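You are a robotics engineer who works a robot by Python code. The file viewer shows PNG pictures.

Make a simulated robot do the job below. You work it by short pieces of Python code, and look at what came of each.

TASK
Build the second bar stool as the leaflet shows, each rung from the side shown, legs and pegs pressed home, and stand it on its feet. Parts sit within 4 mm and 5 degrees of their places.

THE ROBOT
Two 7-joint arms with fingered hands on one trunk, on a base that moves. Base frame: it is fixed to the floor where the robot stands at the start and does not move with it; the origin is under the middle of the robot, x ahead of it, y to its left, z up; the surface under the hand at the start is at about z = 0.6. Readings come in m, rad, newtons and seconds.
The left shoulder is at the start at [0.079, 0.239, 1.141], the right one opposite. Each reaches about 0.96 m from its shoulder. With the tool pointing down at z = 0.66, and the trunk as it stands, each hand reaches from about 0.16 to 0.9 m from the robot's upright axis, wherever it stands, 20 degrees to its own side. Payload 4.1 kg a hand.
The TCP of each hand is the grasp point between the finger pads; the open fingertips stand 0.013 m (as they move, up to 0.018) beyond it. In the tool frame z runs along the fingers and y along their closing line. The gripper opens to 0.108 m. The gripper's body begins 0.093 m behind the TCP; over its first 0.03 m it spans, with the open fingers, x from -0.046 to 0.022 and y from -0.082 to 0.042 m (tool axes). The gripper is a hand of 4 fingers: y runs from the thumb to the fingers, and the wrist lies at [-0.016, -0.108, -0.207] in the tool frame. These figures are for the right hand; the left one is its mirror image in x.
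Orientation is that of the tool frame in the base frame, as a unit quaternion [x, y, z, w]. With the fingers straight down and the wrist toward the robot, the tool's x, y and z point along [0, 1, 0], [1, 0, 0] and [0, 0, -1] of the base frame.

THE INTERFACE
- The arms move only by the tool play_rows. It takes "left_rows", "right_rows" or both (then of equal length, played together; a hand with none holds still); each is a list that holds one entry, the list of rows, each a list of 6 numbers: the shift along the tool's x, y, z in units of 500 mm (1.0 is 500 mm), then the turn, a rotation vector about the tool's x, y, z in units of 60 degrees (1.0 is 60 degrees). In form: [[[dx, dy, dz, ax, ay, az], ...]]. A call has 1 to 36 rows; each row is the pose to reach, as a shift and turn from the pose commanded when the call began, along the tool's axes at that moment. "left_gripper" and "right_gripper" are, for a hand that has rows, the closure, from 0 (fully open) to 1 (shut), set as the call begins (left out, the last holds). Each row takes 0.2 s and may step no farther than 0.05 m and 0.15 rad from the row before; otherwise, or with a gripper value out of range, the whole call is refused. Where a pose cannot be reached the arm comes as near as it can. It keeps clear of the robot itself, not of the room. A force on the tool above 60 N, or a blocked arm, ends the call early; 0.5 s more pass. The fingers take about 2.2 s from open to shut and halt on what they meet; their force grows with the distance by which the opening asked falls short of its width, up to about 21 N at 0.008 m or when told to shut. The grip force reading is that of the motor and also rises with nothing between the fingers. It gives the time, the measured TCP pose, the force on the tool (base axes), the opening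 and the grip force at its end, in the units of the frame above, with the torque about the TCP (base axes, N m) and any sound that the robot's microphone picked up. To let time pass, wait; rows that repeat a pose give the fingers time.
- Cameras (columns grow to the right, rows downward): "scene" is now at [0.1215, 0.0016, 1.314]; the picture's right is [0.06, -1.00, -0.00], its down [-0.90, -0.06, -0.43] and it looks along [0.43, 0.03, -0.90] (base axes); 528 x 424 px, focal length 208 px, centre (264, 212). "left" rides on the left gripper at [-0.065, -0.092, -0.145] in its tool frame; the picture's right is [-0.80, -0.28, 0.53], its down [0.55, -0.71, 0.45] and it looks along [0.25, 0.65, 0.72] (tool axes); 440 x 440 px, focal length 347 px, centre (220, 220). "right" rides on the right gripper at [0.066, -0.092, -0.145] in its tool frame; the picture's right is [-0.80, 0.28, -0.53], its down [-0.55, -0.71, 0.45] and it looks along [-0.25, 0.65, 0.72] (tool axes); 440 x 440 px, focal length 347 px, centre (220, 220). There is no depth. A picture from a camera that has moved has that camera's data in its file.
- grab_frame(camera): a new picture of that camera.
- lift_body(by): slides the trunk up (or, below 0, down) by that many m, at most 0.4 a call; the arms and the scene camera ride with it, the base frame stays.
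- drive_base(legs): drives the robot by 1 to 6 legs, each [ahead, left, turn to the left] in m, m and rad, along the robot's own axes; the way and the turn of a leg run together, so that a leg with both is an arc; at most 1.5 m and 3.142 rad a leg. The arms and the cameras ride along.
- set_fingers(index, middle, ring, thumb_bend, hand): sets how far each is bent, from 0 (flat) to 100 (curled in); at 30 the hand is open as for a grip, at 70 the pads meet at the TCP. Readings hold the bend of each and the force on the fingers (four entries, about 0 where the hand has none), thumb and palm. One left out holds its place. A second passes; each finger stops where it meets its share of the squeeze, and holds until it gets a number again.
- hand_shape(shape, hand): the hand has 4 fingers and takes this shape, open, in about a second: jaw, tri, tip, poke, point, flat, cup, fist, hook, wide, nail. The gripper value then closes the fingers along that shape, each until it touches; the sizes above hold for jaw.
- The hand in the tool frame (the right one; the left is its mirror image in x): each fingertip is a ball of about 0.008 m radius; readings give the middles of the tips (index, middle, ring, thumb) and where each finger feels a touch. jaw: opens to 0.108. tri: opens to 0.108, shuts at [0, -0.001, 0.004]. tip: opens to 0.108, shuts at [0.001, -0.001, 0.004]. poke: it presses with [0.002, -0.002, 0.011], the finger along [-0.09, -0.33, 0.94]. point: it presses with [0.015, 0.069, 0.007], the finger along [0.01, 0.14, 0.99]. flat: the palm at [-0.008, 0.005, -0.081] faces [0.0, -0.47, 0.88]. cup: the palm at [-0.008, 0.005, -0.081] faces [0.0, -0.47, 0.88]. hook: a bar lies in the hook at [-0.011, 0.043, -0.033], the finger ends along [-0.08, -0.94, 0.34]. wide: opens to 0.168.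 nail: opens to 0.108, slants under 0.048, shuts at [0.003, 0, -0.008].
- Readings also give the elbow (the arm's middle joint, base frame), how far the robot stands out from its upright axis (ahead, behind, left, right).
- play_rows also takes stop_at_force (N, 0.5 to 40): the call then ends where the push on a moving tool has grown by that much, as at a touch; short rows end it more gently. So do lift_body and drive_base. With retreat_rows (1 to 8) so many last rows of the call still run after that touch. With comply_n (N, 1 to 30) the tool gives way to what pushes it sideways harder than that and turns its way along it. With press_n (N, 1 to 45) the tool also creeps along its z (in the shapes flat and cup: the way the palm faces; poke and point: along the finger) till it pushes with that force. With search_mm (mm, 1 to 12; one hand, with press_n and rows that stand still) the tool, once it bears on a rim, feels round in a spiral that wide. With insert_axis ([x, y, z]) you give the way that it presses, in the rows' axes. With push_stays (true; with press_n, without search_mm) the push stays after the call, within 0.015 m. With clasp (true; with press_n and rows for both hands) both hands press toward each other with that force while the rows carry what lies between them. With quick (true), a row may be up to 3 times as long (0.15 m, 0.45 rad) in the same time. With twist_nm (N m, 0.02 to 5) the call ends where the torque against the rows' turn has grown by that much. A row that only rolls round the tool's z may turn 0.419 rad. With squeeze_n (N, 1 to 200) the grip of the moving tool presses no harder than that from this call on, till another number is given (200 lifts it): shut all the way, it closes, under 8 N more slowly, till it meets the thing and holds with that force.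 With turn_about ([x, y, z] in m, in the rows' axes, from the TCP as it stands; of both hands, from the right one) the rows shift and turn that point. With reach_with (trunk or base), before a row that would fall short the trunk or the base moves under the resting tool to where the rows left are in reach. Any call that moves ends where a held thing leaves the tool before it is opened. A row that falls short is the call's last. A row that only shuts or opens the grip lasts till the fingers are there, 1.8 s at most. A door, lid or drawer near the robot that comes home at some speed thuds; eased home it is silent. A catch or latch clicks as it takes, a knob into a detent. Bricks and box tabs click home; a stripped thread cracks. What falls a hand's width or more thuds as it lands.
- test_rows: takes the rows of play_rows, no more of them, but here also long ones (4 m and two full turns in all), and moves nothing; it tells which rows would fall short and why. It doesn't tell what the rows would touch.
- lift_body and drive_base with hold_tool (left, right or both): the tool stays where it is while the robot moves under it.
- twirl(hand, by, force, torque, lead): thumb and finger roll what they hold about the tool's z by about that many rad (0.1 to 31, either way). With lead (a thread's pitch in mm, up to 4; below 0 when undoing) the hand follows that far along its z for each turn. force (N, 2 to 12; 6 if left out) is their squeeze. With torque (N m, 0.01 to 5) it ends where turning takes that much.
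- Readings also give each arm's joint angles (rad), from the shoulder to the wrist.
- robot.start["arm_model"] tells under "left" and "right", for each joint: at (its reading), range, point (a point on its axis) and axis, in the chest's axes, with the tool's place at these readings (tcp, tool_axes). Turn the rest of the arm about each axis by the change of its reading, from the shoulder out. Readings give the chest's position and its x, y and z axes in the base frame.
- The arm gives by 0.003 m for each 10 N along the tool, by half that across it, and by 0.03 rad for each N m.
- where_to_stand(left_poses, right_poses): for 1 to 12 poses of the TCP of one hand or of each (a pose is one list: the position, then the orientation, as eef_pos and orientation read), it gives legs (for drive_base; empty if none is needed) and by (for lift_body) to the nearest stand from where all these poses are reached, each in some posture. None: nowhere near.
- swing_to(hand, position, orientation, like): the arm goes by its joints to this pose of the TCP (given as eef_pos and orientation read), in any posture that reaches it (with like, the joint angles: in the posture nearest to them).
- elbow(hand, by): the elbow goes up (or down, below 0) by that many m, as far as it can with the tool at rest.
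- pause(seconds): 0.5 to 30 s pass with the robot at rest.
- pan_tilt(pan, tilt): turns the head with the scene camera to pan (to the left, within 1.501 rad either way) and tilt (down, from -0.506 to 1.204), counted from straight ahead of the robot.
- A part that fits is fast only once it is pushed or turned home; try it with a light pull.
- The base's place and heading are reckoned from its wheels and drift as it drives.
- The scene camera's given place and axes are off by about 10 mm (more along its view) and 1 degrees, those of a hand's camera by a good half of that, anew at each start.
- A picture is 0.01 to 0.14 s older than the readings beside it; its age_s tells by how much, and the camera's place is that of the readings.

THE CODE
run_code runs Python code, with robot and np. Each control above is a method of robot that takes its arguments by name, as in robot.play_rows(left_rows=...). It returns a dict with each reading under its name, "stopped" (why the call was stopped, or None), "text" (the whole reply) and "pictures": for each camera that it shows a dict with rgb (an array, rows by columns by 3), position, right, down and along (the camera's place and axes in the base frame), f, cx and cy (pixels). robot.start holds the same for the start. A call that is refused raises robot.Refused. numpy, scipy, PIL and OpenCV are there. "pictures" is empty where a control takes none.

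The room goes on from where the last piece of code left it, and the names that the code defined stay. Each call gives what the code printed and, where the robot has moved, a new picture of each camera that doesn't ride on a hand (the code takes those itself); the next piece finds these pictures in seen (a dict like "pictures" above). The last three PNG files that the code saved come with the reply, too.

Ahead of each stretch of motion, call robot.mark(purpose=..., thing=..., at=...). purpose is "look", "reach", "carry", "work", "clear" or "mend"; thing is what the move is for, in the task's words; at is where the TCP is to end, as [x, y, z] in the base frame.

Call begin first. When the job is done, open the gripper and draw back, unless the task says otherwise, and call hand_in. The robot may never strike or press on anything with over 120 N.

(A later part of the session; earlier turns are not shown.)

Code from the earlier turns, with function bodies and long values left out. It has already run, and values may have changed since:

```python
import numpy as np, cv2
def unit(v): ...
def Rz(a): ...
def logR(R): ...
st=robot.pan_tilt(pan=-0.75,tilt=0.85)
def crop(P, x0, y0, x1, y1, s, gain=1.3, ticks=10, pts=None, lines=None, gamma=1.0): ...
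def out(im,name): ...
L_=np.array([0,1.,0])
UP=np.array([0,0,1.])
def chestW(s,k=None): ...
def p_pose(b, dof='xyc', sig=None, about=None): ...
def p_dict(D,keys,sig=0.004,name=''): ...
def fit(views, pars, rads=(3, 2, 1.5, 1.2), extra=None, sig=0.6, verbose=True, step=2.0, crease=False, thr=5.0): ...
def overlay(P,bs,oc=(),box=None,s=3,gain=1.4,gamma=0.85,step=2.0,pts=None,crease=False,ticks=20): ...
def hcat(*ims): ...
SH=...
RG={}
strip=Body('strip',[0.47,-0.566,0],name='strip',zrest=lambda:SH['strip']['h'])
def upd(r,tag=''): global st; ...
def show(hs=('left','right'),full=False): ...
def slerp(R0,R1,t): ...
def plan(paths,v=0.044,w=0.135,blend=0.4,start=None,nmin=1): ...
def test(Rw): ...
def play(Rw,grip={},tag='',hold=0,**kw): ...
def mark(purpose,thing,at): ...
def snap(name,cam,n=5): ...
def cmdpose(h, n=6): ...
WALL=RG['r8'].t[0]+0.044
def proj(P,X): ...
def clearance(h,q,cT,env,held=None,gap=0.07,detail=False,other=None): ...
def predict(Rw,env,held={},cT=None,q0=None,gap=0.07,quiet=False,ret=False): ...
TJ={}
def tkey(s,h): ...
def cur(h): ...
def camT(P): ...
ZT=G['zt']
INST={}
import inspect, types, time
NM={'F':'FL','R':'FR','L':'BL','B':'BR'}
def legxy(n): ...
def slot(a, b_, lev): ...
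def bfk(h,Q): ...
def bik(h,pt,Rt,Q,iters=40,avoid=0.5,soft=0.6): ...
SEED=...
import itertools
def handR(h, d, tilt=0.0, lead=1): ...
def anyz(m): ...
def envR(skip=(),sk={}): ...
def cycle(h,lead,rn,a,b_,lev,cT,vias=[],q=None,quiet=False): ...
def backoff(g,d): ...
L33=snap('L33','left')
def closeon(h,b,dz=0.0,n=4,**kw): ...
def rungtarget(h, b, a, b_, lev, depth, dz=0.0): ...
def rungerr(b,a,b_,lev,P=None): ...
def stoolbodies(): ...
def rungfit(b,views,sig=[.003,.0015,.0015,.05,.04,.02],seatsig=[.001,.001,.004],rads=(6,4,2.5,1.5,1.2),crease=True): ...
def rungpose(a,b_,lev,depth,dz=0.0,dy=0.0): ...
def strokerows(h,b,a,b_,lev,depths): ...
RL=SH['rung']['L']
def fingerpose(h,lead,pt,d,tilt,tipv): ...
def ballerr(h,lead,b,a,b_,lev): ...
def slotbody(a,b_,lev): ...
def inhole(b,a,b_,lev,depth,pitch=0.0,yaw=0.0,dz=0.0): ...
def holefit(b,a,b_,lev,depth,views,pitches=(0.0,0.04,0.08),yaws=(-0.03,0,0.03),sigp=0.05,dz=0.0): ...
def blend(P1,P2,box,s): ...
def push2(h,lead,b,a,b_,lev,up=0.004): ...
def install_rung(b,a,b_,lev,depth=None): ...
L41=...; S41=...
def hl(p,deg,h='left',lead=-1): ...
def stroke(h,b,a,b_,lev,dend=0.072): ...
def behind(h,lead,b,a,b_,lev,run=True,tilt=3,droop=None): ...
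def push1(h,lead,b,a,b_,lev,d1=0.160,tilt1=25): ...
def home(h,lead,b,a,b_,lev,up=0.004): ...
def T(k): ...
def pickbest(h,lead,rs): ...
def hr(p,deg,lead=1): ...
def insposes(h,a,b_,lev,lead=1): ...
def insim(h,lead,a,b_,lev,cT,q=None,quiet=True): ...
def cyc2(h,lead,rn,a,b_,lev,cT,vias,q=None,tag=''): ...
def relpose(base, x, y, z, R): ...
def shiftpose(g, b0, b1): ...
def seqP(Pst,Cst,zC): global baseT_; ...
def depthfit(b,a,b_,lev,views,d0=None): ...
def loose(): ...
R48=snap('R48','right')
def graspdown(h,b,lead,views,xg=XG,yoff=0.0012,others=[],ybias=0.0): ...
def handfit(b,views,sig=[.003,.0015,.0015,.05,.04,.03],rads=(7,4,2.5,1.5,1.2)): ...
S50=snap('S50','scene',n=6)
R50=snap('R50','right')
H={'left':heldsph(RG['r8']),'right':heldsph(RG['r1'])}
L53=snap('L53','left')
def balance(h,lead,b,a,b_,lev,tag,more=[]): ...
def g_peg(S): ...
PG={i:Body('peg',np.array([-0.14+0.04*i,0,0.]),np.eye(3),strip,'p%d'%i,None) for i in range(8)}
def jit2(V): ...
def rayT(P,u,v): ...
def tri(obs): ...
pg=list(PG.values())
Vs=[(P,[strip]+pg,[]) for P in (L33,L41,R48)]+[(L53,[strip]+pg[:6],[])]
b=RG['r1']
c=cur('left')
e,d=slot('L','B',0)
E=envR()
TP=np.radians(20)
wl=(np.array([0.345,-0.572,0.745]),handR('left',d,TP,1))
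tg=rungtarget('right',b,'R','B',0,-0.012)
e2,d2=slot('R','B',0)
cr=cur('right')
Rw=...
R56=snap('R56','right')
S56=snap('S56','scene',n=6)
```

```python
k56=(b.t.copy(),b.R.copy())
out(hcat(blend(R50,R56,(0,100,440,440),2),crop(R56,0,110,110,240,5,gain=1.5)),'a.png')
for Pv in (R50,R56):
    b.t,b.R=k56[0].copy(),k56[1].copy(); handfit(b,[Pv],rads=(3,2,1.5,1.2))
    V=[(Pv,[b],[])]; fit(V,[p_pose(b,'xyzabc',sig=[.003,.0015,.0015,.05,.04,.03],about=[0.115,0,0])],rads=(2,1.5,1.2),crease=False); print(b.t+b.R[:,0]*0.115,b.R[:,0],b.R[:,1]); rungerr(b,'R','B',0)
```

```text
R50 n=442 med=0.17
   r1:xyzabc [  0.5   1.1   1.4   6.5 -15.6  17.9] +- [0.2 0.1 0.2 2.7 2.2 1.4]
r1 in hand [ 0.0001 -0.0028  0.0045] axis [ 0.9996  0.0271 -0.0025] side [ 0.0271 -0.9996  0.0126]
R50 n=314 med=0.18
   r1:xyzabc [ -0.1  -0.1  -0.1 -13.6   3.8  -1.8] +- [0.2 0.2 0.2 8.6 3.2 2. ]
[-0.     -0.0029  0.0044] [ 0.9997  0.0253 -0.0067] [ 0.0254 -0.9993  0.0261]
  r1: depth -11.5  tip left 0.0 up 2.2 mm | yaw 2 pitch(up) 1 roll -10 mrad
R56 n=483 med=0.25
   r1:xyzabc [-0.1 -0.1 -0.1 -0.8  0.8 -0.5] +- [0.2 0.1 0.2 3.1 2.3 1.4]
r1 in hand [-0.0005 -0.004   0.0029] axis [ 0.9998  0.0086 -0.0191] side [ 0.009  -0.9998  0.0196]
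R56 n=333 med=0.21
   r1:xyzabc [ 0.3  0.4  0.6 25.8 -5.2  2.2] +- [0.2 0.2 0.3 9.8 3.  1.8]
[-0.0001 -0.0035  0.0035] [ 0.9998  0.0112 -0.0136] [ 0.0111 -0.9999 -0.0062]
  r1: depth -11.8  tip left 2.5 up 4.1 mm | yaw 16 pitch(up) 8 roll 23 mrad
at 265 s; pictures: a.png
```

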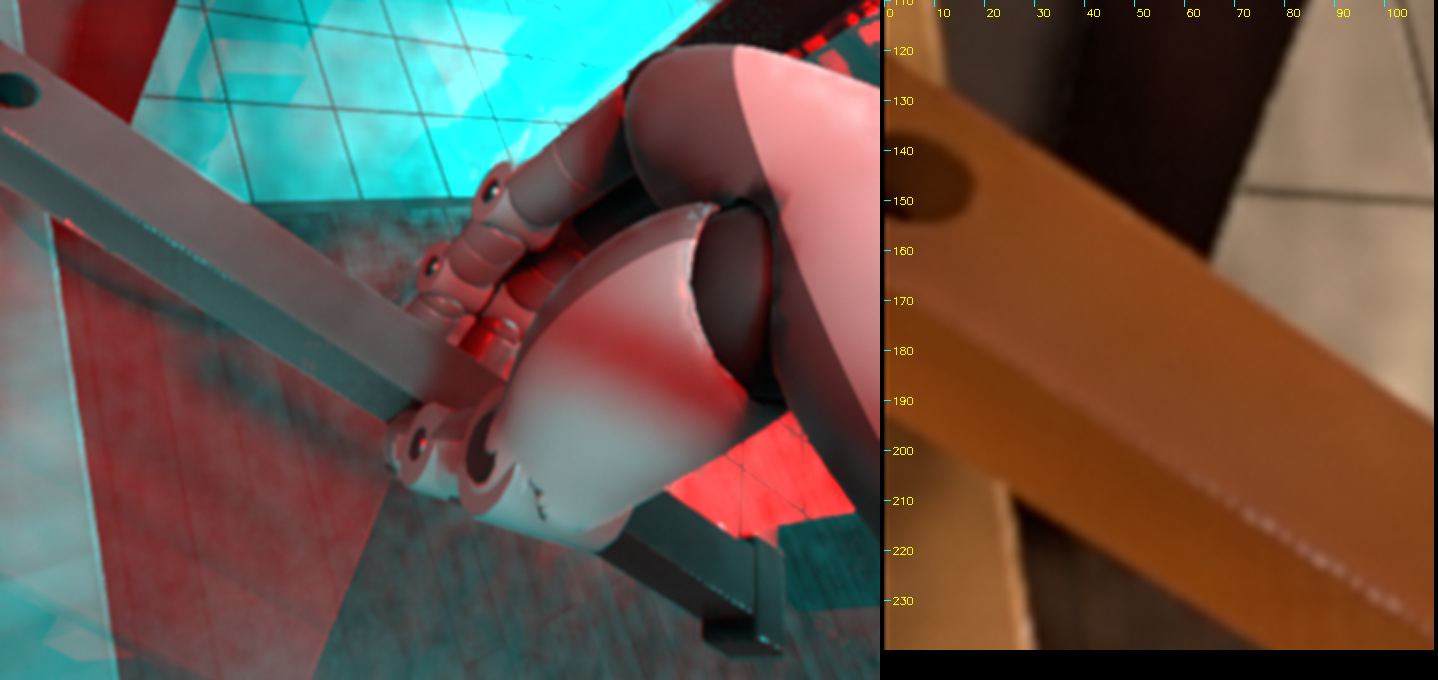

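```python
b.t,b.R=k56[0].copy(),k56[1].copy(); handfit(b,[R50],rads=(3,2,1.5,1.2)); k50=(b.t.copy(),b.R.copy())
b.t=0.7*k50[0]+0.3*k56[0]; b.R=slerp(k50[1],k56[1],0.3)
stroke('right',b,'R','B',0,0.098)
R57=snap('R57','right'); S57=snap('S57','scene')
rungfit(b,[R57,S57],rads=(4,2.5,1.5,1.2)); rungerr(b,'R','B',0)
out(overlay(R57,[b]+stoolbodies(),box=(0,0,440,440),s=1.8,crease=True),'a.png')
```

```text
R50 n=442 med=0.17
   r1:xyzabc [  0.5   1.1   1.4   6.4 -15.6  17.9] +- [0.2 0.1 0.2 2.7 2.2 1.4]
r1 in hand [ 0.0001 -0.0028  0.0045] axis [ 0.9996  0.027  -0.0025] side [ 0.0271 -0.9996  0.0126]
  r1: depth -11.6  tip left 0.7 up 2.6 mm | yaw 5 pitch(up) 2 roll 2 mrad
  right rows 9 err 0.000/0.00 margin 0.53 qend [ 0.32  0.45 -0.88  1.57 -0.1  -1.48  1.67] FL:wr@8=0.013 FR:palm@8=0.008 FR0:fing@8=0.024
t=268.0 stopped=stopped in row 7 (right hand): the force on the tool changed by as much as was asked; the commanded pose now lies on the row's line, as far along as the tool got base [-0.047 -0.815 -0.001] chest z 1.360 | right_touch: [[0.0095, 0.008, 0.0034], [-0.0095, 0.0064, 0.0045], [-0.0274, 0.0061, 0.0003], [-0.0013, -0.0131, 0.0024]] | right joints allow a turn about the tool's z of: [2.443, -6.283] | stopped in row 7 (right hand): the force on the tool changed by as much as was asked; the commanded pose now lies on the row's line, as far along as the tool got
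  right p [ 0.4889 -1.0813  0.7857] F [ 3.4  1.3 -0.3] M [-0.02 -0.07 -0.04] gap 0.015 grip 21.0 ff [11.3, 5.1, 3.2, 0.0, 17.9, 0.1] q [ 0.22  0.54 -0.87  1.69 -0.12 -1.46  1.67]
  r1: depth 46.8  tip left 1.9 up -2.2 mm | yaw 5 pitch(up) 5 roll -0 mrad
R57 n=616 med=0.25 | S57 n=954 med=0.19
   r1:xyzabc [  1.9  -0.2  -0.6 -11.8  10.9  10.3] +- [0.7 0.2 0.3 3.7 4.1 2.4]
   seat:xyc [-0.2  0.  -0.2] +- [0.5 0.4 1.1]
  r1: depth 49.2  tip left 0.5 up -0.6 mm | yaw -5 pitch(up) 12 roll -13 mrad
at 268 s; pictures: scene, a.png
```

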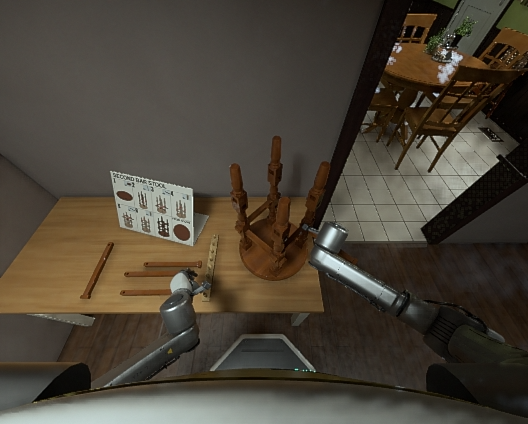

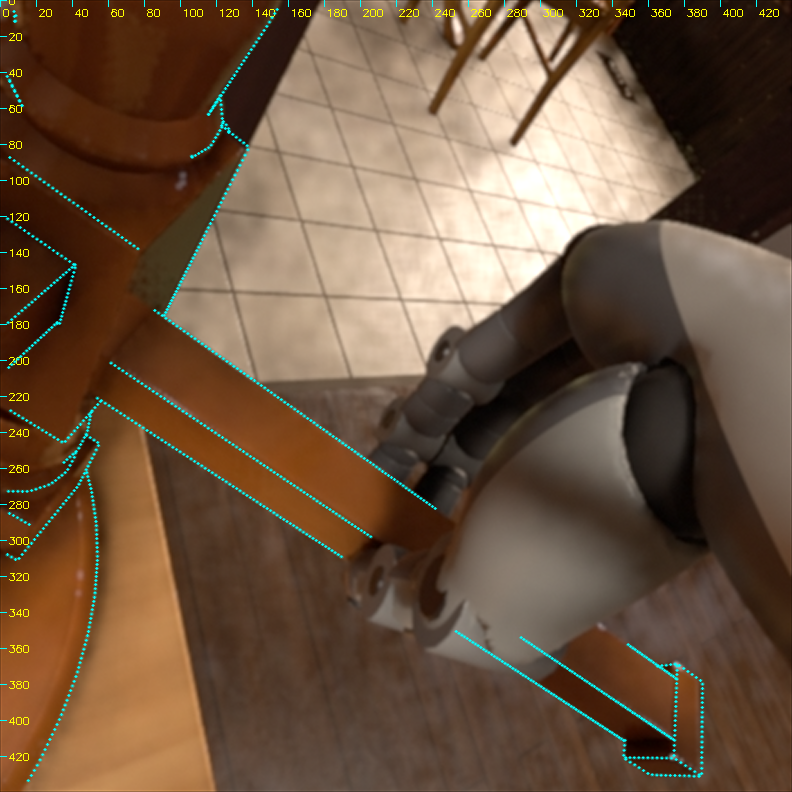

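```python
e,d=slot('R','B',0); y=np.cross(UP,d); c=cur('right'); cp=cmdpose('right'); print('cmd-meas along/left/up',[(cp[0]-c[0])@v_*1000 for v_ in (d,y,UP)],logR(cp[1]@c[1].T))
rw=[(c[0]-y*0.0018+d*x,c[1]) for x in (0.003,0.008,0.02,0.035,0.051)]
mark('work','rung through the first leg',rw[-1][0])
play({'right':rw},tag='stroke r1 on',stop_at_force=9); show(('right',)); rungerr(b,'R','B',0)
R58=snap('R58','right'); S58=snap('S58','scene')
rungfit(b,[R58,S58],rads=(4,2.5,1.5,1.2)); rungerr(b,'R','B',0)
out(overlay(R58,[b]+stoolbodies(),box=(0,0,440,440),s=1.8,crease=True),'a.png')
```

```text
cmd-meas along/left/up [np.float64(-0.49159618680995365), np.float64(0.4670825252656584), np.float64(1.2409792361935956)] [-0.0038 -0.0021 -0.0049]
t=270.6 stopped=None base [-0.047 -0.815 -0.001] chest z 1.360 | right_touch: [[0.0084, 0.0069, 0.0048], [-0.0088, 0.0072, 0.0042], [-0.0258, 0.0059, 0.0005], [-0.0014, -0.0132, 0.0034]] | right joints allow a turn about the tool's z of: [2.094, -6.283]
  right p [ 0.5243 -1.0462  0.7871] F [-0.7  0.3  0. ] M [-0.   -0.05  0.  ] gap 0.0138 grip 20.2 ff [10.5, 4.5, 2.8, 0.0, 18.1, 0.0] q [ 0.31  0.45 -0.87  1.58 -0.11 -1.48  1.66]
  r1: depth 98.6  tip left -2.1 up 1.0 mm | yaw -10 pitch(up) 14 roll -11 mrad
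R58 n=909 med=0.35 | S58 n=845 med=0.19
   r1:xyzabc [ -1.1  -0.1   1.1   1.5   5.4 -12.7] +- [0.2 0.1 0.2 3.8 2.7 1.8]
   seat:xyc [-0.   0.   0.2] +- [0.4 0.4 1.2]
  r1: depth 97.7  tip left -0.8 up -0.2 mm | yaw -1 pitch(up) 19 roll -1 mrad
at 271 s; pictures: scene, a.png
```

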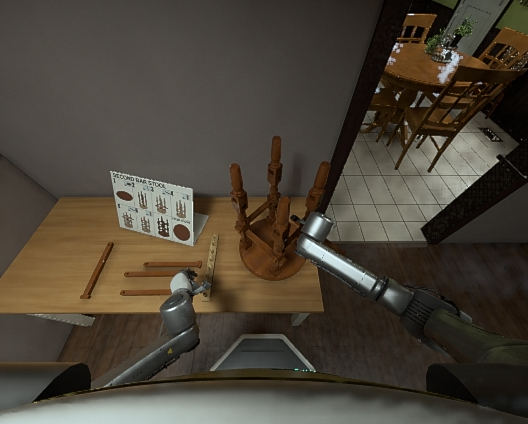

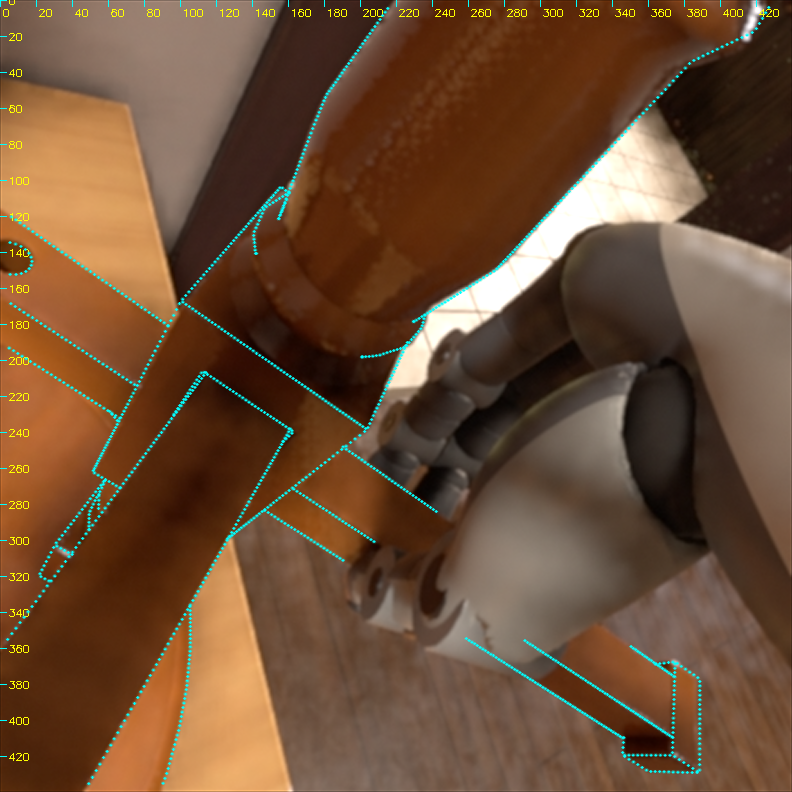

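```python
dep=behind('right',1,b,'R','B',0); H={}
R59=snap('R59','right'); S59=snap('S59','scene')
holefit(b,'R','B',0,dep,[R59,S59]); ballerr('right',1,b,'R','B',0)
out(hcat(overlay(R59,[b]+stoolbodies(),box=(0,0,440,440),s=1.8,crease=True),overlay(S59,[b]+stoolbodies(),box=(240,180,370,300),s=6.5,crease=True,gain=1.8)),'a.png')
```

```text
r1: depth 97.7  tip left -0.8 up -0.2 mm | yaw -1 pitch(up) 19 roll -1 mrad
  right rows 8 err 0.000/0.00 margin 0.54 qend [-0.03  0.68 -0.82  1.88 -0.23 -1.36  1.75] FL:wr@0=0.014 FR:palm@0=0.010 FR0:fing@0=0.025
  test: every row is in reach
t=273.9 stopped=None base [-0.047 -0.815 -0.001] chest z 1.361 | right joints allow a turn about the tool's z of: [1.571, -6.283]
  right p [ 0.3974 -1.1338  0.781 ] F [-0.5  0.5  0.5] M [-0.01 -0.    0.04] gap 0.0451 grip 0.1 ff [0.1, 0.1, 0.0, 0.0, 0.0, 0.0] q [-0.03  0.68 -0.83  1.88 -0.24 -1.37  1.76]
scores [4.5  4.5  4.5  4.5  4.49 4.49 4.48 2.03 1.74]
R59 n=278 med=0.33 | S59 n=1040 med=0.18
   r1:xbc [-0.2 -6.7  9.4] +- [0.7 4.8 4.6]
   seat:xyc [-0.1  0.1  0.2] +- [0.5 0.5 1.2]
  r1: depth 97.5  tip left 1.2 up 3.8 mm | yaw 16 pitch(up) 49 roll 0 mrad
  ball from head centre: along -14.7 left 1.7 up 2.6 | head vs axis left -2.9 up -9.0
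at 274 s; pictures: scene, a.png
```

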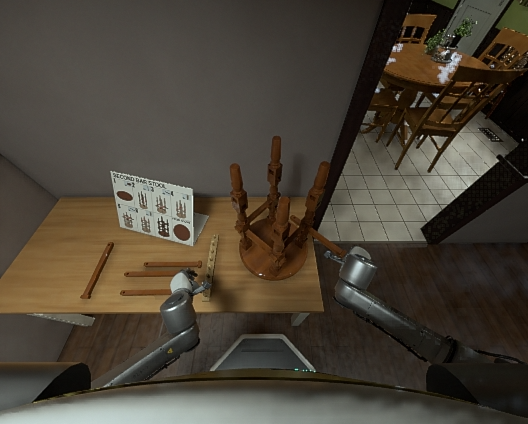

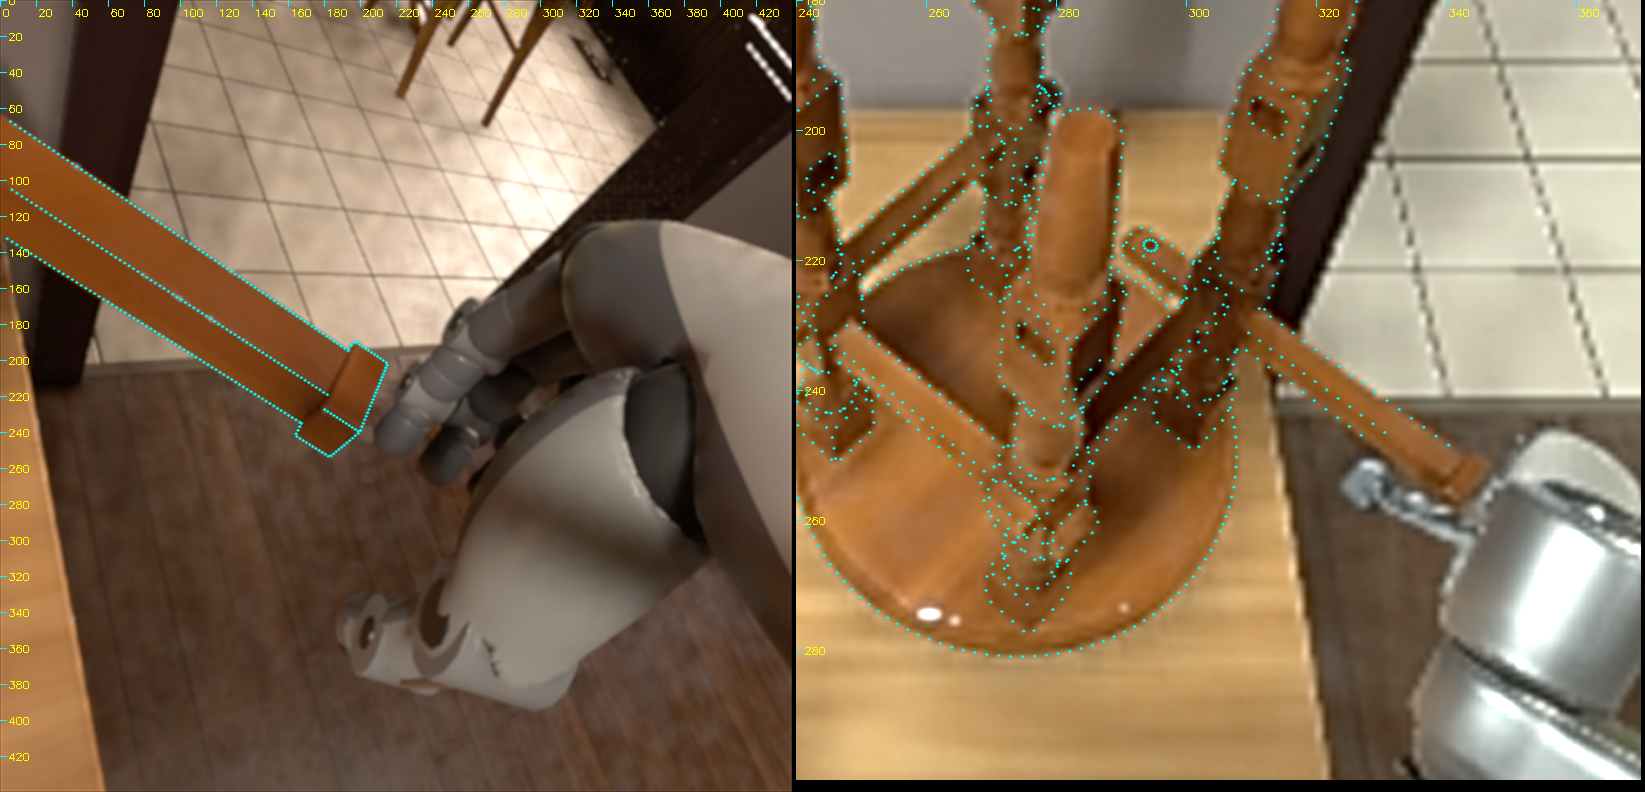

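```python
R60,S60=balance('right',1,b,'R','B',0,'60')
out(hcat(overlay(R60,[b]+stoolbodies(),box=(0,0,440,440),s=1.8,crease=True),overlay(S60,[b]+stoolbodies(),box=(250,180,360,280),s=7.5,crease=True,gain=1.8)),'a.png')
de,ty,tz=rungerr(b,'R','B',0)
if st['stopped'] is None and abs(ty)<0.005 and abs(de-0.16)<0.005:
    dep=home('right',1,b,'R','B',0)
    R61=snap('R61','right'); S61=snap('S61','scene')
    dep=depthfit(b,'R','B',0,[R61,S61],min(dep,RL))
    out(hcat(overlay(R61,[b]+stoolbodies(),box=(0,0,440,440),s=1.8,crease=True),overlay(S61,[b]+stoolbodies(),box=(230,170,350,280),s=7,crease=True,gain=1.8)),'b.png')
```

```text
right rows 9 err 0.000/0.00 margin 0.66 qend [-0.07  0.64 -0.76  1.83 -0.35 -1.    1.97] 
  test: every row is in reach
t=277.9 stopped=None base [-0.047 -0.815 -0.001] chest z 1.361 | right joints allow a turn about the tool's z of: [1.745, -5.934]
  right p [ 0.441  -1.0837  0.7954] F [ 0.4  0.3 -0.1] M [-0.    0.02  0.01] gap 0.0451 grip 0.1 ff [0.0, 0.0, 0.0, 0.0, 0.1, 0.0] q [-0.08  0.64 -0.76  1.84 -0.35 -1.01  1.97]
scores [3.52 3.51 3.5 ]
R60 n=547 med=0.41 | S60 n=1018 med=0.18
   r1:xbc [-1.1  1.9  2.3] +- [0.2 2.6 2.8]
   seat:xyc [0.5 0.3 0.6] +- [0.5 0.4 1.1]
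  r1: depth 158.9  tip left -1.3 up -1.2 mm | yaw -10 pitch(up) -3 roll -0 mrad
  ball from head centre: along -9.2 left 1.2 up 10.8 | head vs axis left 1.2 up -0.3
  r1: depth 158.9  tip left -1.3 up -1.2 mm | yaw -10 pitch(up) -3 roll -0 mrad
  right rows 10 err 0.000/0.00 margin 0.68 qend [ 0.11  0.48 -0.81  1.69 -0.32 -1.1   1.94] FL:cam@9=0.027 FR:fing@9=0.007 FR0:fing@9=0.017
t=282.7 stopped=stopped in row 10 (right hand): the force on the tool changed by as much as was asked; the commanded pose now lies on the row's line, as far along as the tool got base [-0.047 -0.815 -0.001] chest z 1.361 | right_touch: [[0.0122, 0.0312, 0.013], None, None, None] | right joints allow a turn about the tool's z of: [1.92, -6.283] | stopped in row 10 (right hand): the force on the tool changed by as much as was asked; the commanded pose now lies on the row's line, as far along as the tool got
  right p [ 0.5057 -1.0167  0.7978] F [-2.8 -2.2  0.8] M [-0.05  0.02 -0.09] gap 0.045 grip 0.0 ff [3.5, 0.0, 0.0, 0.1, 0.0, 0.0] q [ 0.1   0.49 -0.81  1.71 -0.32 -1.11  1.94]
  depth by finger 0.2498 ball over edge 0.0033
R61 n=705 med=0.33 | S61 n=958 med=0.18
   r1:xyz [-0.1  0.  -0.2] +- [0.1 0.3 0.4]
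   seat:xyc [ 0.2 -0.   0.1] +- [0.4 0.4 1.2]
  r1: depth 249.7  tip left 0.0 up -0.8 mm | yaw 0 pitch(up) 0 roll 0 mrad
at 283 s; pictures: scene, a.png, b.png
```

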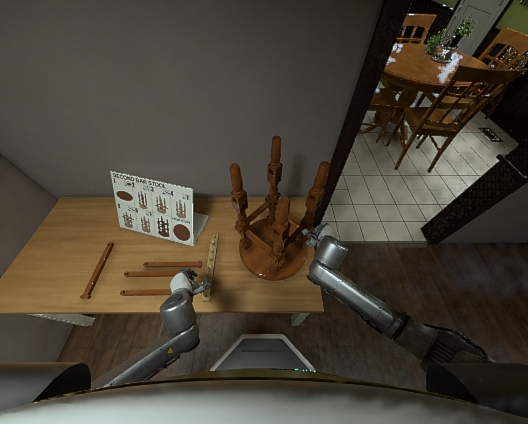

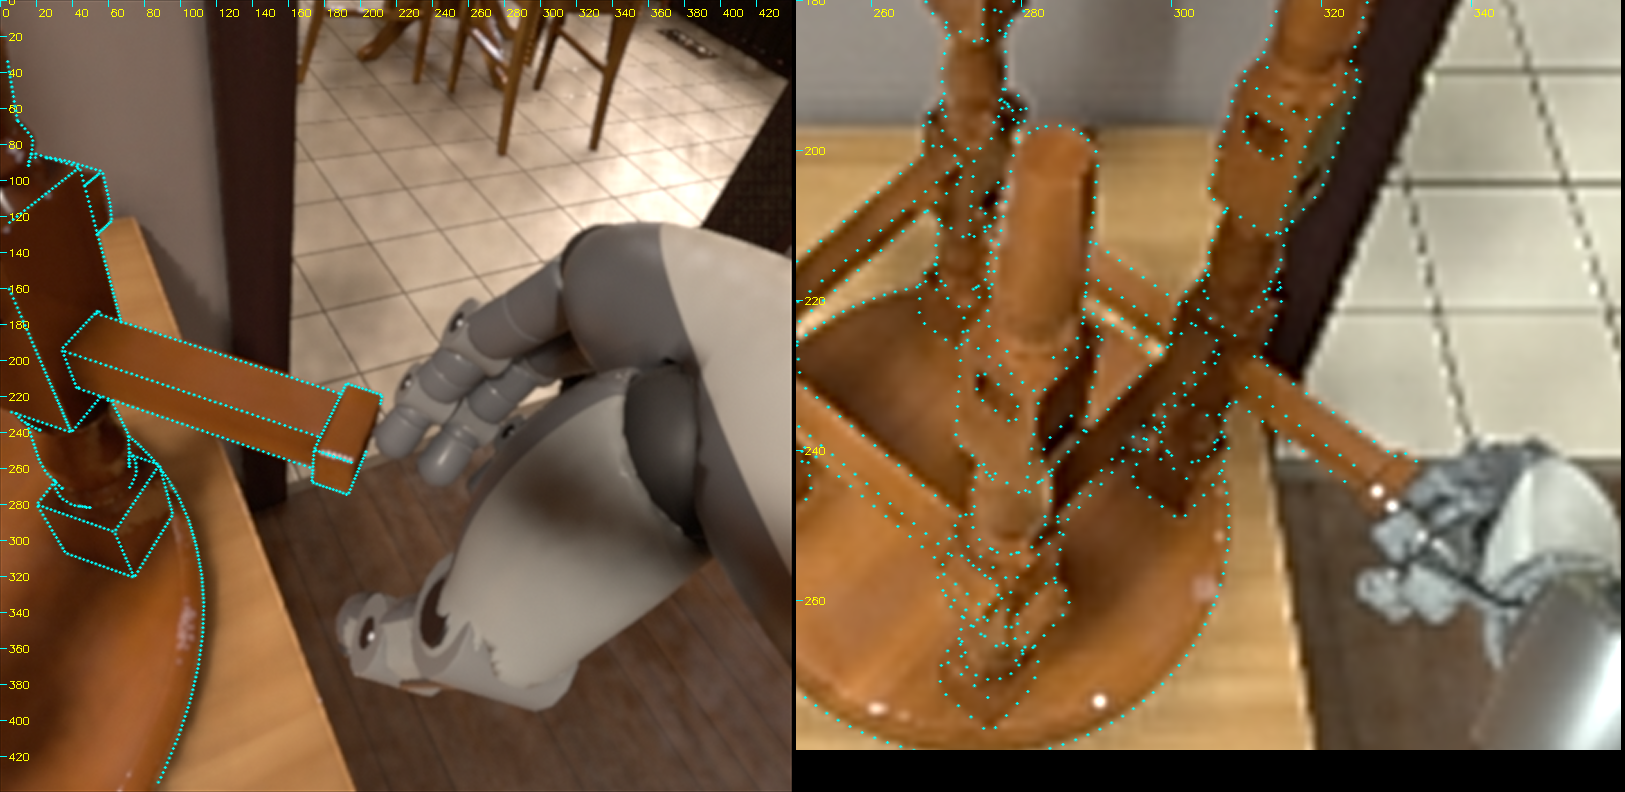

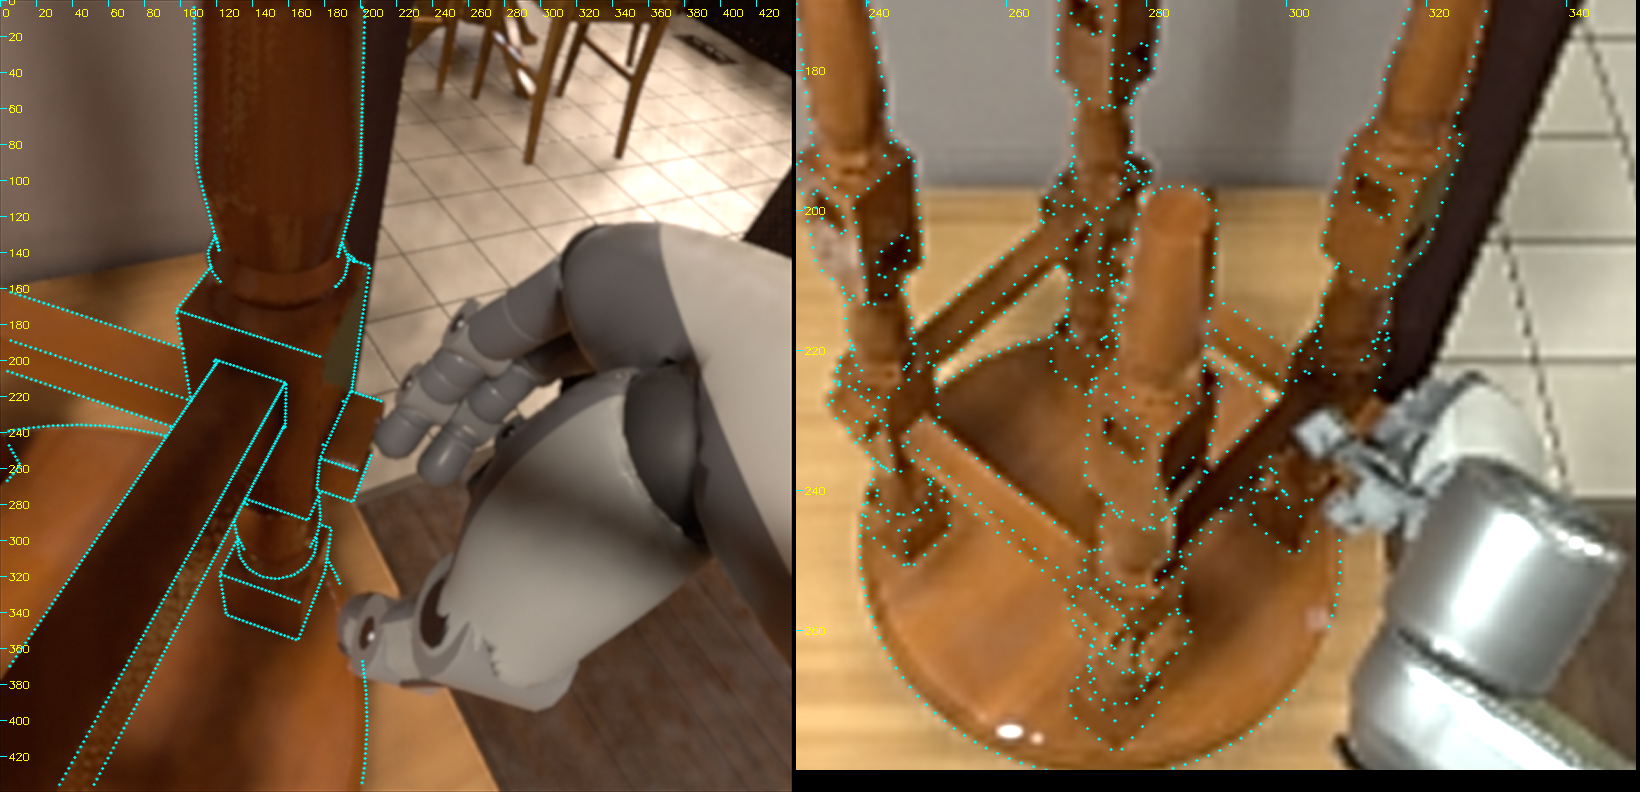

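```python
install_rung(RG['r1'],'R','B',0,RL-0.0005)
for k_ in ('FR0','FL0','LB0'): install_rung(INST[k_],k_[0],k_[1],0,RL-0.0005)
PH=0.019   # pinch height over the peg's shoulder
def pegslot(a,b_,lev):
    e,d=slot(a,b_,lev); return e+d*(SH['rung']['xh']-0.0005)+UP*(0.0097-0.0008),d
def pegpose(h,a,b_,lev,tilt,dz=0.0):
    p,d=pegslot(a,b_,lev); R=handR(h,-d,np.radians(tilt),1); return p+UP*(PH+dz)-R[:,2]*0.004,R
def pegpick(h,i,yaw,tilt,dz=0.0):
    p=PG[i].pose()[0]; sg=1 if h=='right' else -1; R=handR(h,Rz(np.radians(yaw))@(L_*sg),np.radians(tilt),1); return p+UP*(PH+dz)-R[:,2]*0.004,R
E=envR()
def stat(h,pose,cT,E,lab):
    o=[]
    Q,err,m,P=bik(h,np.tile(cT[1].T@(pose[0]-cT[0]),(4,1)),np.tile(cT[1].T@pose[1],(4,1,1)),SEED.copy(),iters=60)
    for q,e_,m_ in zip(Q,err,m):
        if e_>0.002: continue
        cl=clearance(h,q,cT,E,None,0.02,True); cl={k:v for k,v in cl.items() if v[1] not in('fing',)}; k=min(cl,key=lambda k:cl[k][0])
        o.append('m%.2f %s:%s=%.3f q2=%.1f q4=%.1f'%(m_,k,cl[k][1],cl[k][0],q[1],q[3]))
    print('  ',lab,h,' | '.join(o[:1]+o[-1:]))
c0=chestW(st)
for z in (1.36,1.25):
  cT=(np.r_[c0[0][:2],z],c0[1])
  for tilt in (20,30):
    print('z',z,'tilt',tilt)
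    for h,pr in (('left','FL'),('left','RB'),('right','FR'),('right','LB')): stat(h,pegpose(h,pr[0],pr[1],0,tilt),cT,E,pr)
    stat('left',pegpick('left',0,45,tilt),cT,E,'p0'); stat('left',pegpick('left',3,45,tilt),cT,E,'p3'); stat('right',pegpick('right',0,10,tilt),cT,E,'p0'); stat('right',pegpick('right',3,10,tilt),cT,E,'p3')
```

```text
z 1.36 tilt 20
   FL left m0.64 body:up=0.087 q2=0.2 q4=1.4 | m0.49 body:up=0.133 q2=0.7 q4=1.4
   RB left 
   FR right m0.69 body:up=0.100 q2=0.4 q4=1.4 | m0.92 body:up=0.143 q2=0.9 q4=1.4
   LB right 
   p0 left m0.49 body:elb=0.034 q2=0.1 q4=1.4 | m0.52 body:wr=0.088 q2=0.6 q4=1.4
   p3 left m0.50 body:elb=0.045 q2=0.1 q4=1.2 | m0.54 table:palm=0.090 q2=0.5 q4=1.2
   p0 right m0.21 body:elb=-0.019 q2=-0.2 q4=0.7 | m0.23 body:elb=0.019 q2=-0.2 q4=0.7
   p3 right 
z 1.36 tilt 30
   FL left m0.64 body:up=0.088 q2=0.2 q4=1.2 | m0.82 leaf:l7=0.120 q2=0.7 q4=1.3
   RB left 
   FR right m0.61 body:up=0.100 q2=0.4 q4=1.2 | m0.71 body:up=0.136 q2=0.8 q4=1.2
   LB right 
   p0 left m0.27 body:elb=-0.037 q2=-0.1 q4=1.3 | m0.50 table:palm=0.080 q2=0.3 q4=1.3
   p3 left m0.40 body:elb=0.013 q2=-0.0 q4=1.1 | m0.53 table:palm=0.080 q2=0.4 q4=1.1
   p0 right m0.17 body:elb=-0.047 q2=-0.2 q4=0.6 | m0.21 body:elb=0.008 q2=-0.1 q4=0.7
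   p3 right 
z 1.25 tilt 20
   FL left m0.59 body:up=0.090 q2=0.3 q4=1.6 | m0.80 leaf:l7=0.145 q2=0.9 q4=1.7
   RB left m0.38 BL:fa=-0.029 q2=0.1 q4=0.8 | m0.43 BL:fa=-0.003 q2=0.3 q4=0.9
   FR right m0.55 body:up=0.110 q2=0.5 q4=1.6 | m0.87 body:up=0.151 q2=1.0 q4=1.6
   LB right m0.48 FR:fa=-0.049 q2=0.2 q4=0.9 | m0.52 FR:fa=-0.018 q2=0.5 q4=1.0
   p0 left m0.53 body:fa=0.032 q2=0.1 q4=1.8 | m0.54 body:wr=0.087 q2=0.8 q4=1.9
   p3 left m0.53 body:elb=0.053 q2=0.1 q4=1.7 | m0.56 table:palm=0.090 q2=0.8 q4=1.7
   p0 right m0.35 body:elb=0.015 q2=-0.1 q4=1.3 | m0.40 body:wr=0.051 q2=-0.0 q4=1.3
   p3 right m0.33 body:up=0.053 q2=-0.1 q4=1.0 | m0.37 FL:fa=0.046 q2=-0.0 q4=1.1
z 1.25 tilt 30
   FL left m0.57 body:up=0.091 q2=0.3 q4=1.5 | m0.93 leaf:l7=0.120 q2=0.9 q4=1.6
   RB left m0.01 BL:fa=-0.003 q2=0.1 q4=0.5 | m0.00 BL:fa=0.012 q2=0.2 q4=0.5
   FR right m0.54 body:up=0.114 q2=0.5 q4=1.5 | m0.88 body:up=0.147 q2=0.9 q4=1.5
   LB right m0.15 FR:fa=-0.032 q2=0.2 q4=0.6 | m0.16 FR:fa=-0.007 q2=0.4 q4=0.6
   p0 left m0.49 body:elb=0.024 q2=0.1 q4=1.8 | m0.53 table:palm=0.080 q2=0.7 q4=1.8
   p3 left m0.51 body:elb=0.046 q2=0.1 q4=1.6 | m0.55 table:palm=0.080 q2=0.7 q4=1.7
   p0 right m0.38 body:fa=0.003 q2=-0.0 q4=1.3 | m0.46 body:wr=0.048 q2=0.1 q4=1.3
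   p3 right m0.35 body:up=0.053 q2=-0.0 q4=1.0 | m0.41 FR0:fa=0.048 q2=0.0 q4=1.0
at 283 s; pictures: none, as the robot has not moved
```

```python
def armclear(h,Q,Rb,pb,legsxy,ztop):
    p,R,P,A=bfk(h,Q); sg=1 if h=='left' else -1
    w5=P[:,5]-A[:,5]*(-0.065*sg)   # point of the wrist axis on the forearm's line
    w5=P[:,4]+A[:,4]*np.sum((P[:,5]-P[:,4])*A[:,4],1)[:,None]
    pts=[(P[:,3],0.058)]+[(P[:,4]+(w5-P[:,4])*t,0.045) for t in np.linspace(0,1,8)]+[(w5+(P[:,5]-w5)*t,0.05) for t in (-0.18,0.5,1.18)]
    dm=np.full(len(Q),9.0); body=np.full(len(Q),9.0)
    for X,r in pts:
        W=pb+(Rb.transpose(0,2,1)@X[...,None])[...,0]
        for l in legsxy: dm=np.minimum(dm,np.sqrt(((W[:,:2]-l[:2])**2).sum(1)+np.maximum(W[:,2]-ztop,0)**2)-r-np.where(W[:,2]>1.04,0.018,0.026))
        dm=np.minimum(dm,WALL-W[:,0]-r)
        body=np.minimum(body,np.minimum(np.linalg.norm(np.maximum(np.abs(X-[0,0,-0.12])-[0.08,0.1,0.19],0),axis=1)-0.06,np.where(X[:,2]<-0.3,np.hypot(X[:,0],X[:,1])-0.15,9))-r)
    return dm,body
def gscore(h,pose,Gs,steps=10,retq=False):
    c,s=np.cos(Gs[:,2]),np.sin(Gs[:,2]); Rb=np.zeros((len(Gs),3,3)); Rb[:,0,0]=c;Rb[:,0,1]=s;Rb[:,1,0]=-s;Rb[:,1,1]=c;Rb[:,2,2]=1; pb=Gs[:,[0,1,3]]
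    pt=(Rb@(pose[0]-pb)[...,None])[...,0]; Rt=Rb@pose[1]; S=np.full(len(Gs),-1.0); QB=np.zeros((len(Gs),7)); lxy=[legxy(k) for k in NM]
    Q,err,m,P=bik(h,pt,Rt,np.tile(SEED[0],(len(Gs),1)),iters=36); ok=np.where(err<0.002)[0]; Q=Q[ok]
    if len(ok)==0: return (S,QB) if retq else S
    Q0=Q.copy()
    for sgn,n in ((1,steps),(-1,3)):
      Q=Q0.copy(); prev=None
      for k in range(n+1):
        Q,err,m,P=bik(h,pt[ok],Rt[ok],Q,iters=3,avoid=0); dm,body=armclear(h,Q,Rb[ok],pb[ok],lxy,1.125)
        sc=np.where(err<0.002,np.minimum(np.minimum(m,dm*12),(body+0.01)*12),-1); bt=sc>S[ok]; S[ok[bt]]=sc[bt]; QB[ok[bt]]=Q[bt]
        p,R,P,A=bfk(h,Q); J=np.concatenate([np.cross(A,p[:,None]-P),A],2).transpose(0,2,1); nv=np.linalg.svd(J)[2][:,-1]
        nv*=(np.sign(-nv[:,2]*sgn) if prev is None else np.sign((nv*prev).sum(1)))[:,None]; prev=nv; Q=Q+0.22*nv
    return (S,QB) if retq else S
G2=np.array([g for g in itertools.product(np.arange(-0.06,0.07,0.03),np.arange(-1.0,-0.59,0.04),np.radians(np.arange(-30,31,10)),np.arange(1.10,1.44,0.08)) if np.hypot(0.29-g[0],max(0,g[1]+1.0))>0.335]); print(len(G2))
t0=time.time(); M2={}
for tilt in (20,30):
  for lev in (0,1):
    for h,pr in (('left','RB'),('right','LB')): M2[(pr,lev,tilt)]=gscore(h,pegpose(h,pr[0],pr[1],lev,tilt),G2)
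print(time.time()-t0)
def top2(keys,n=4):
    m=np.min([M2[k] for k in keys],0)
    for i in np.argsort(-m)[:n]: print('   %.2f'%m[i],'u %.2f v %.2f hd %.0f z %.2f'%(G2[i,0],G2[i,1],np.degrees(G2[i,2]),G2[i,3]),[round(float(M2[k][i]),2) for k in keys])
for tilt in (20,30):
  for lev in (0,1):
    print('tilt',tilt,'lev',lev,'both'); top2([('RB',lev,tilt),('LB',lev,tilt)]); print(' left'); top2([('RB',lev,tilt)],2); print(' right'); top2([('LB',lev,tilt)],2)
print(st['stands out'])
```

```text
1190
11.386878967285156
tilt 20 lev 0 both
   0.07 u 0.06 v -0.72 hd 0 z 1.42 [0.07, 0.12]
   0.06 u 0.06 v -0.72 hd 10 z 1.34 [0.06, 0.09]
   0.05 u 0.03 v -0.76 hd 10 z 1.26 [0.08, 0.05]
   0.05 u 0.06 v -0.72 hd 20 z 1.18 [0.06, 0.05]
 left
   0.28 u 0.06 v -0.60 hd -10 z 1.26 [0.28]
   0.26 u 0.06 v -0.60 hd -20 z 1.34 [0.26]
 right
   0.38 u 0.06 v -0.72 hd 30 z 1.42 [0.38]
   0.34 u 0.06 v -0.68 hd 30 z 1.42 [0.34]
tilt 20 lev 1 both
   0.67 u -0.03 v -0.88 hd 0 z 1.34 [0.67, 0.77]
   0.64 u -0.06 v -0.88 hd 0 z 1.26 [0.64, 0.65]
   0.63 u -0.06 v -0.84 hd 0 z 1.26 [0.63, 0.67]
   0.62 u -0.03 v -0.84 hd 0 z 1.34 [0.62, 0.79]
 left
   0.82 u -0.06 v -1.00 hd -30 z 1.42 [0.82]
   0.81 u -0.06 v -0.96 hd -30 z 1.42 [0.81]
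 right
   1.02 u 0.00 v -0.76 hd 10 z 1.42 [1.02]
   1.01 u -0.06 v -0.80 hd 30 z 1.42 [1.01]
tilt 30 lev 0 both
   0.44 u 0.06 v -0.72 hd 10 z 1.18 [0.46, 0.44]
   0.44 u 0.03 v -0.76 hd 10 z 1.18 [0.5, 0.44]
   0.44 u 0.06 v -0.72 hd 10 z 1.26 [0.44, 0.45]
   0.41 u 0.03 v -0.76 hd 10 z 1.10 [0.46, 0.41]
 left
   0.63 u 0.00 v -0.80 hd -20 z 1.34 [0.63]
   0.63 u -0.03 v -0.76 hd -30 z 1.34 [0.63]
 right
   0.54 u -0.06 v -1.00 hd 30 z 1.26 [0.54]
   0.53 u -0.06 v -0.96 hd 30 z 1.26 [0.53]
tilt 30 lev 1 both
   0.75 u 0.00 v -0.80 hd 0 z 1.34 [0.75, 0.82]
   0.71 u -0.03 v -0.84 hd 0 z 1.26 [0.72, 0.71]
   0.71 u 0.03 v -0.76 hd 0 z 1.42 [0.71, 0.83]
   0.70 u 0.00 v -0.76 hd 0 z 1.34 [0.7, 0.8]
 left
   0.90 u -0.03 v -0.88 hd -20 z 1.42 [0.9]
   0.88 u -0.06 v -0.84 hd -30 z 1.42 [0.88]
 right
   1.02 u 0.03 v -0.76 hd 10 z 1.42 [1.02]
   1.01 u 0.00 v -0.80 hd 20 z 1.42 [1.01]
[0.594, 0.289, 0.509, 0.48]
at 283 s; pictures: none, as the robot has not moved
```

```python
mark('reach','peg',PG[0].pose()[0]+UP*PH)
upd(robot.hand_shape(shape='tip',hand='left'),'tip left'); show(('left',),full=True)
L62=snap('L62','left'); S62=snap('S62','scene')
out(hcat(overlay(L62,[strip]+pg,box=(0,0,440,440),s=1.8,crease=True),crop(S62,140,240,240,330,8)),'a.png')
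```

```text
t=283.6 stopped=None base [-0.047 -0.815 -0.001] chest z 1.361 | right_touch: [[0.0133, 0.0309, 0.013], None, None, None]
  left p [ 0.3427 -0.5748  0.7454] F [ 0.5 -0.4 -0.1] M [ 0.    0.01 -0.01] gap 0.1003 grip 0.2 ff [0.1, 0.0, 0.1, 0.1, 0.0, 0.0] q [-0.23  0.58 -0.86  1.82 -0.58 -1.11  2.11]
     tips [[-0.0005, 0.0609, 0.0029], [0.0105, -0.0037, -0.0464], [0.028, -0.0083, -0.0541], [0.0071, -0.06, 0.002]] bend [31.0, 90.0, 92.0, 32.0]
at 285 s; pictures: scene, a.png
```

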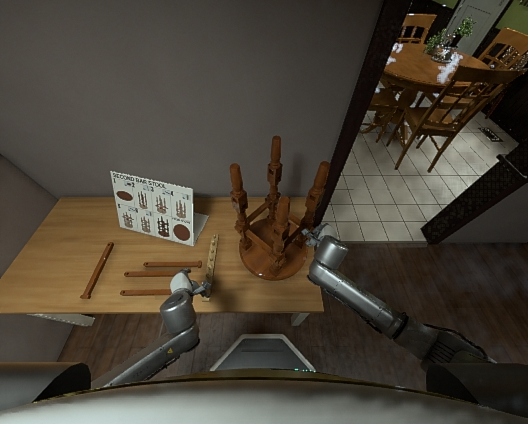

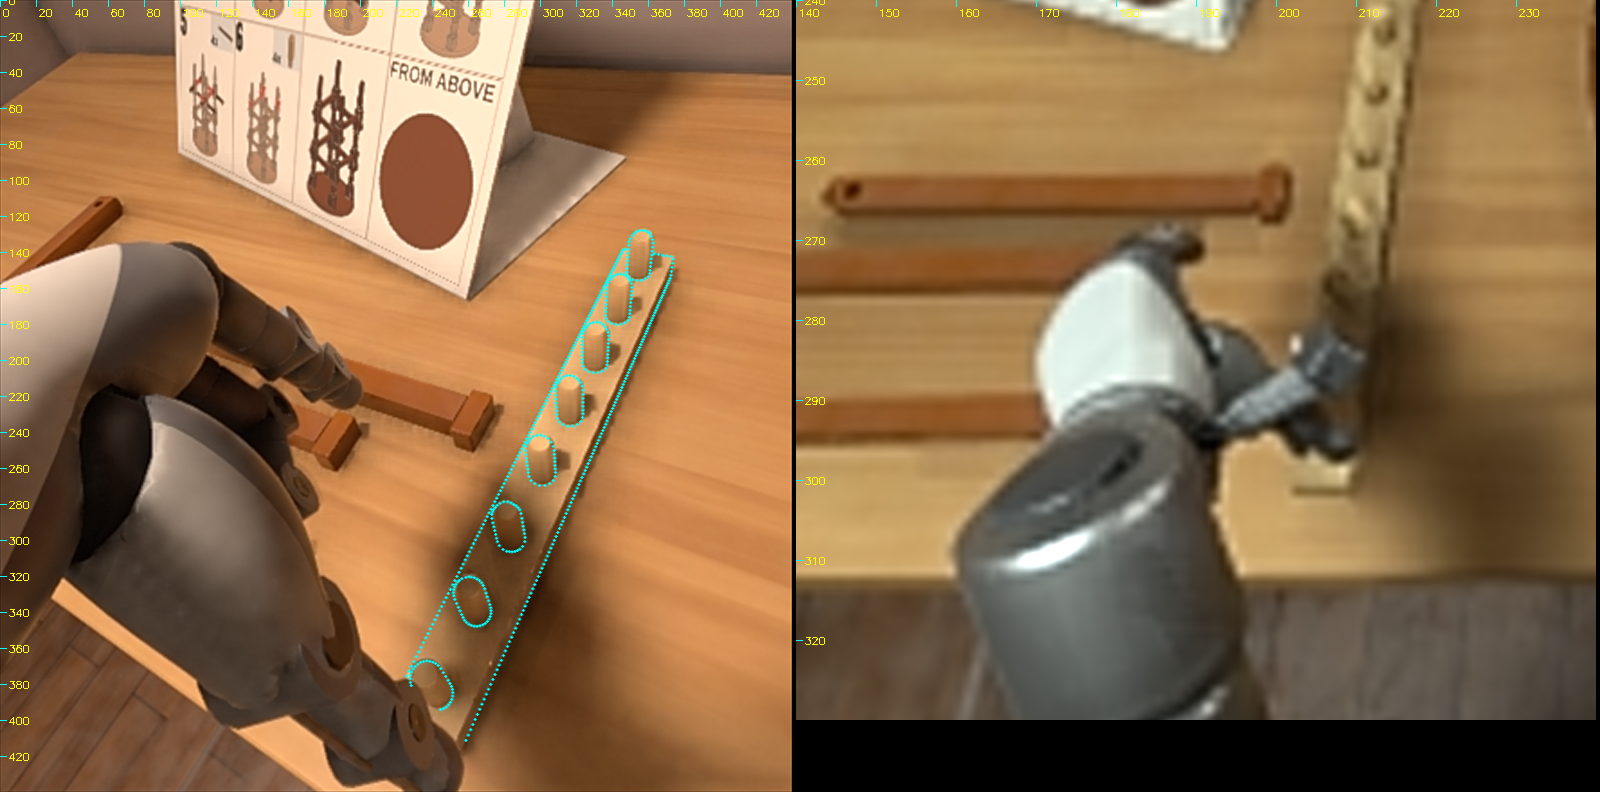

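```python
G3=np.array([g for g in itertools.product(np.arange(-0.02,0.061,0.02),np.arange(-0.84,-0.69,0.02),np.radians(np.arange(-5,21,5)),np.arange(1.15,1.34,0.045)) if np.hypot(0.29-g[0],max(0,g[1]+1.0))>0.345]); print(len(G3))
G2=G3; M2={}
for tilt in (30,35):
    for h,pr in (('left','RB'),('right','LB'),('left','FL'),('right','FR')): M2[(pr,tilt)]=gscore(h,pegpose(h,pr[0],pr[1],0,tilt),G2)
    M2[('p4',tilt)]=gscore('left',pegpick('left',4,55,tilt),G2); M2[('p3',tilt)]=gscore('right',pegpick('right',3,15,tilt),G2); M2[('p2',tilt)]=gscore('right',pegpick('right',2,15,tilt),G2)
    print(tilt); top2([(k,tilt) for k in ('RB','LB','FL','FR','p4','p3','p2')],8)
# outline of the base, from two heights of the scene camera
out(hcat(crop(S41,180,320,350,385,5,gain=2),crop(S50,180,320,350,385,5,gain=2)),'a.png')
```

```text
780
30
   0.46 u 0.04 v -0.76 hd 15 z 1.15 [0.48, 0.46, 0.71, 0.53, 0.65, 0.65, 0.54]
   0.46 u 0.04 v -0.76 hd 10 z 1.19 [0.51, 0.46, 0.7, 0.6, 0.74, 0.66, 0.54]
   0.45 u 0.06 v -0.74 hd 5 z 1.28 [0.52, 0.45, 0.75, 0.72, 0.64, 0.63, 0.47]
   0.45 u 0.04 v -0.76 hd 10 z 1.15 [0.49, 0.45, 0.63, 0.56, 0.61, 0.69, 0.54]
   0.45 u 0.04 v -0.76 hd 5 z 1.24 [0.54, 0.45, 0.71, 0.71, 0.76, 0.63, 0.61]
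   0.44 u 0.04 v -0.76 hd 5 z 1.19 [0.5, 0.44, 0.63, 0.65, 0.7, 0.62, 0.55]
   0.44 u 0.02 v -0.78 hd 10 z 1.15 [0.48, 0.44, 0.7, 0.59, 0.63, 0.62, 0.71]
   0.44 u 0.04 v -0.74 hd 10 z 1.19 [0.49, 0.44, 0.71, 0.64, 0.75, 0.7, 0.55]
35
   0.57 u 0.04 v -0.76 hd 5 z 1.15 [0.6, 0.57, 0.6, 0.66, 0.58, 0.65, 0.58]
   0.56 u 0.04 v -0.76 hd 5 z 1.19 [0.64, 0.56, 0.67, 0.72, 0.72, 0.67, 0.61]
   0.56 u 0.04 v -0.74 hd 10 z 1.15 [0.57, 0.56, 0.68, 0.66, 0.63, 0.66, 0.57]
   0.56 u 0.04 v -0.76 hd 10 z 1.15 [0.6, 0.59, 0.67, 0.62, 0.62, 0.68, 0.56]
   0.55 u 0.04 v -0.76 hd 5 z 1.24 [0.55, 0.55, 0.76, 0.78, 0.7, 0.62, 0.65]
   0.55 u 0.02 v -0.78 hd 5 z 1.15 [0.6, 0.55, 0.66, 0.7, 0.6, 0.63, 0.71]
   0.54 u 0.02 v -0.78 hd 5 z 1.19 [0.56, 0.54, 0.74, 0.75, 0.74, 0.6, 0.67]
   0.54 u 0.04 v -0.74 hd 5 z 1.15 [0.56, 0.54, 0.61, 0.7, 0.6, 0.67, 0.57]
at 285 s; pictures: a.png
```

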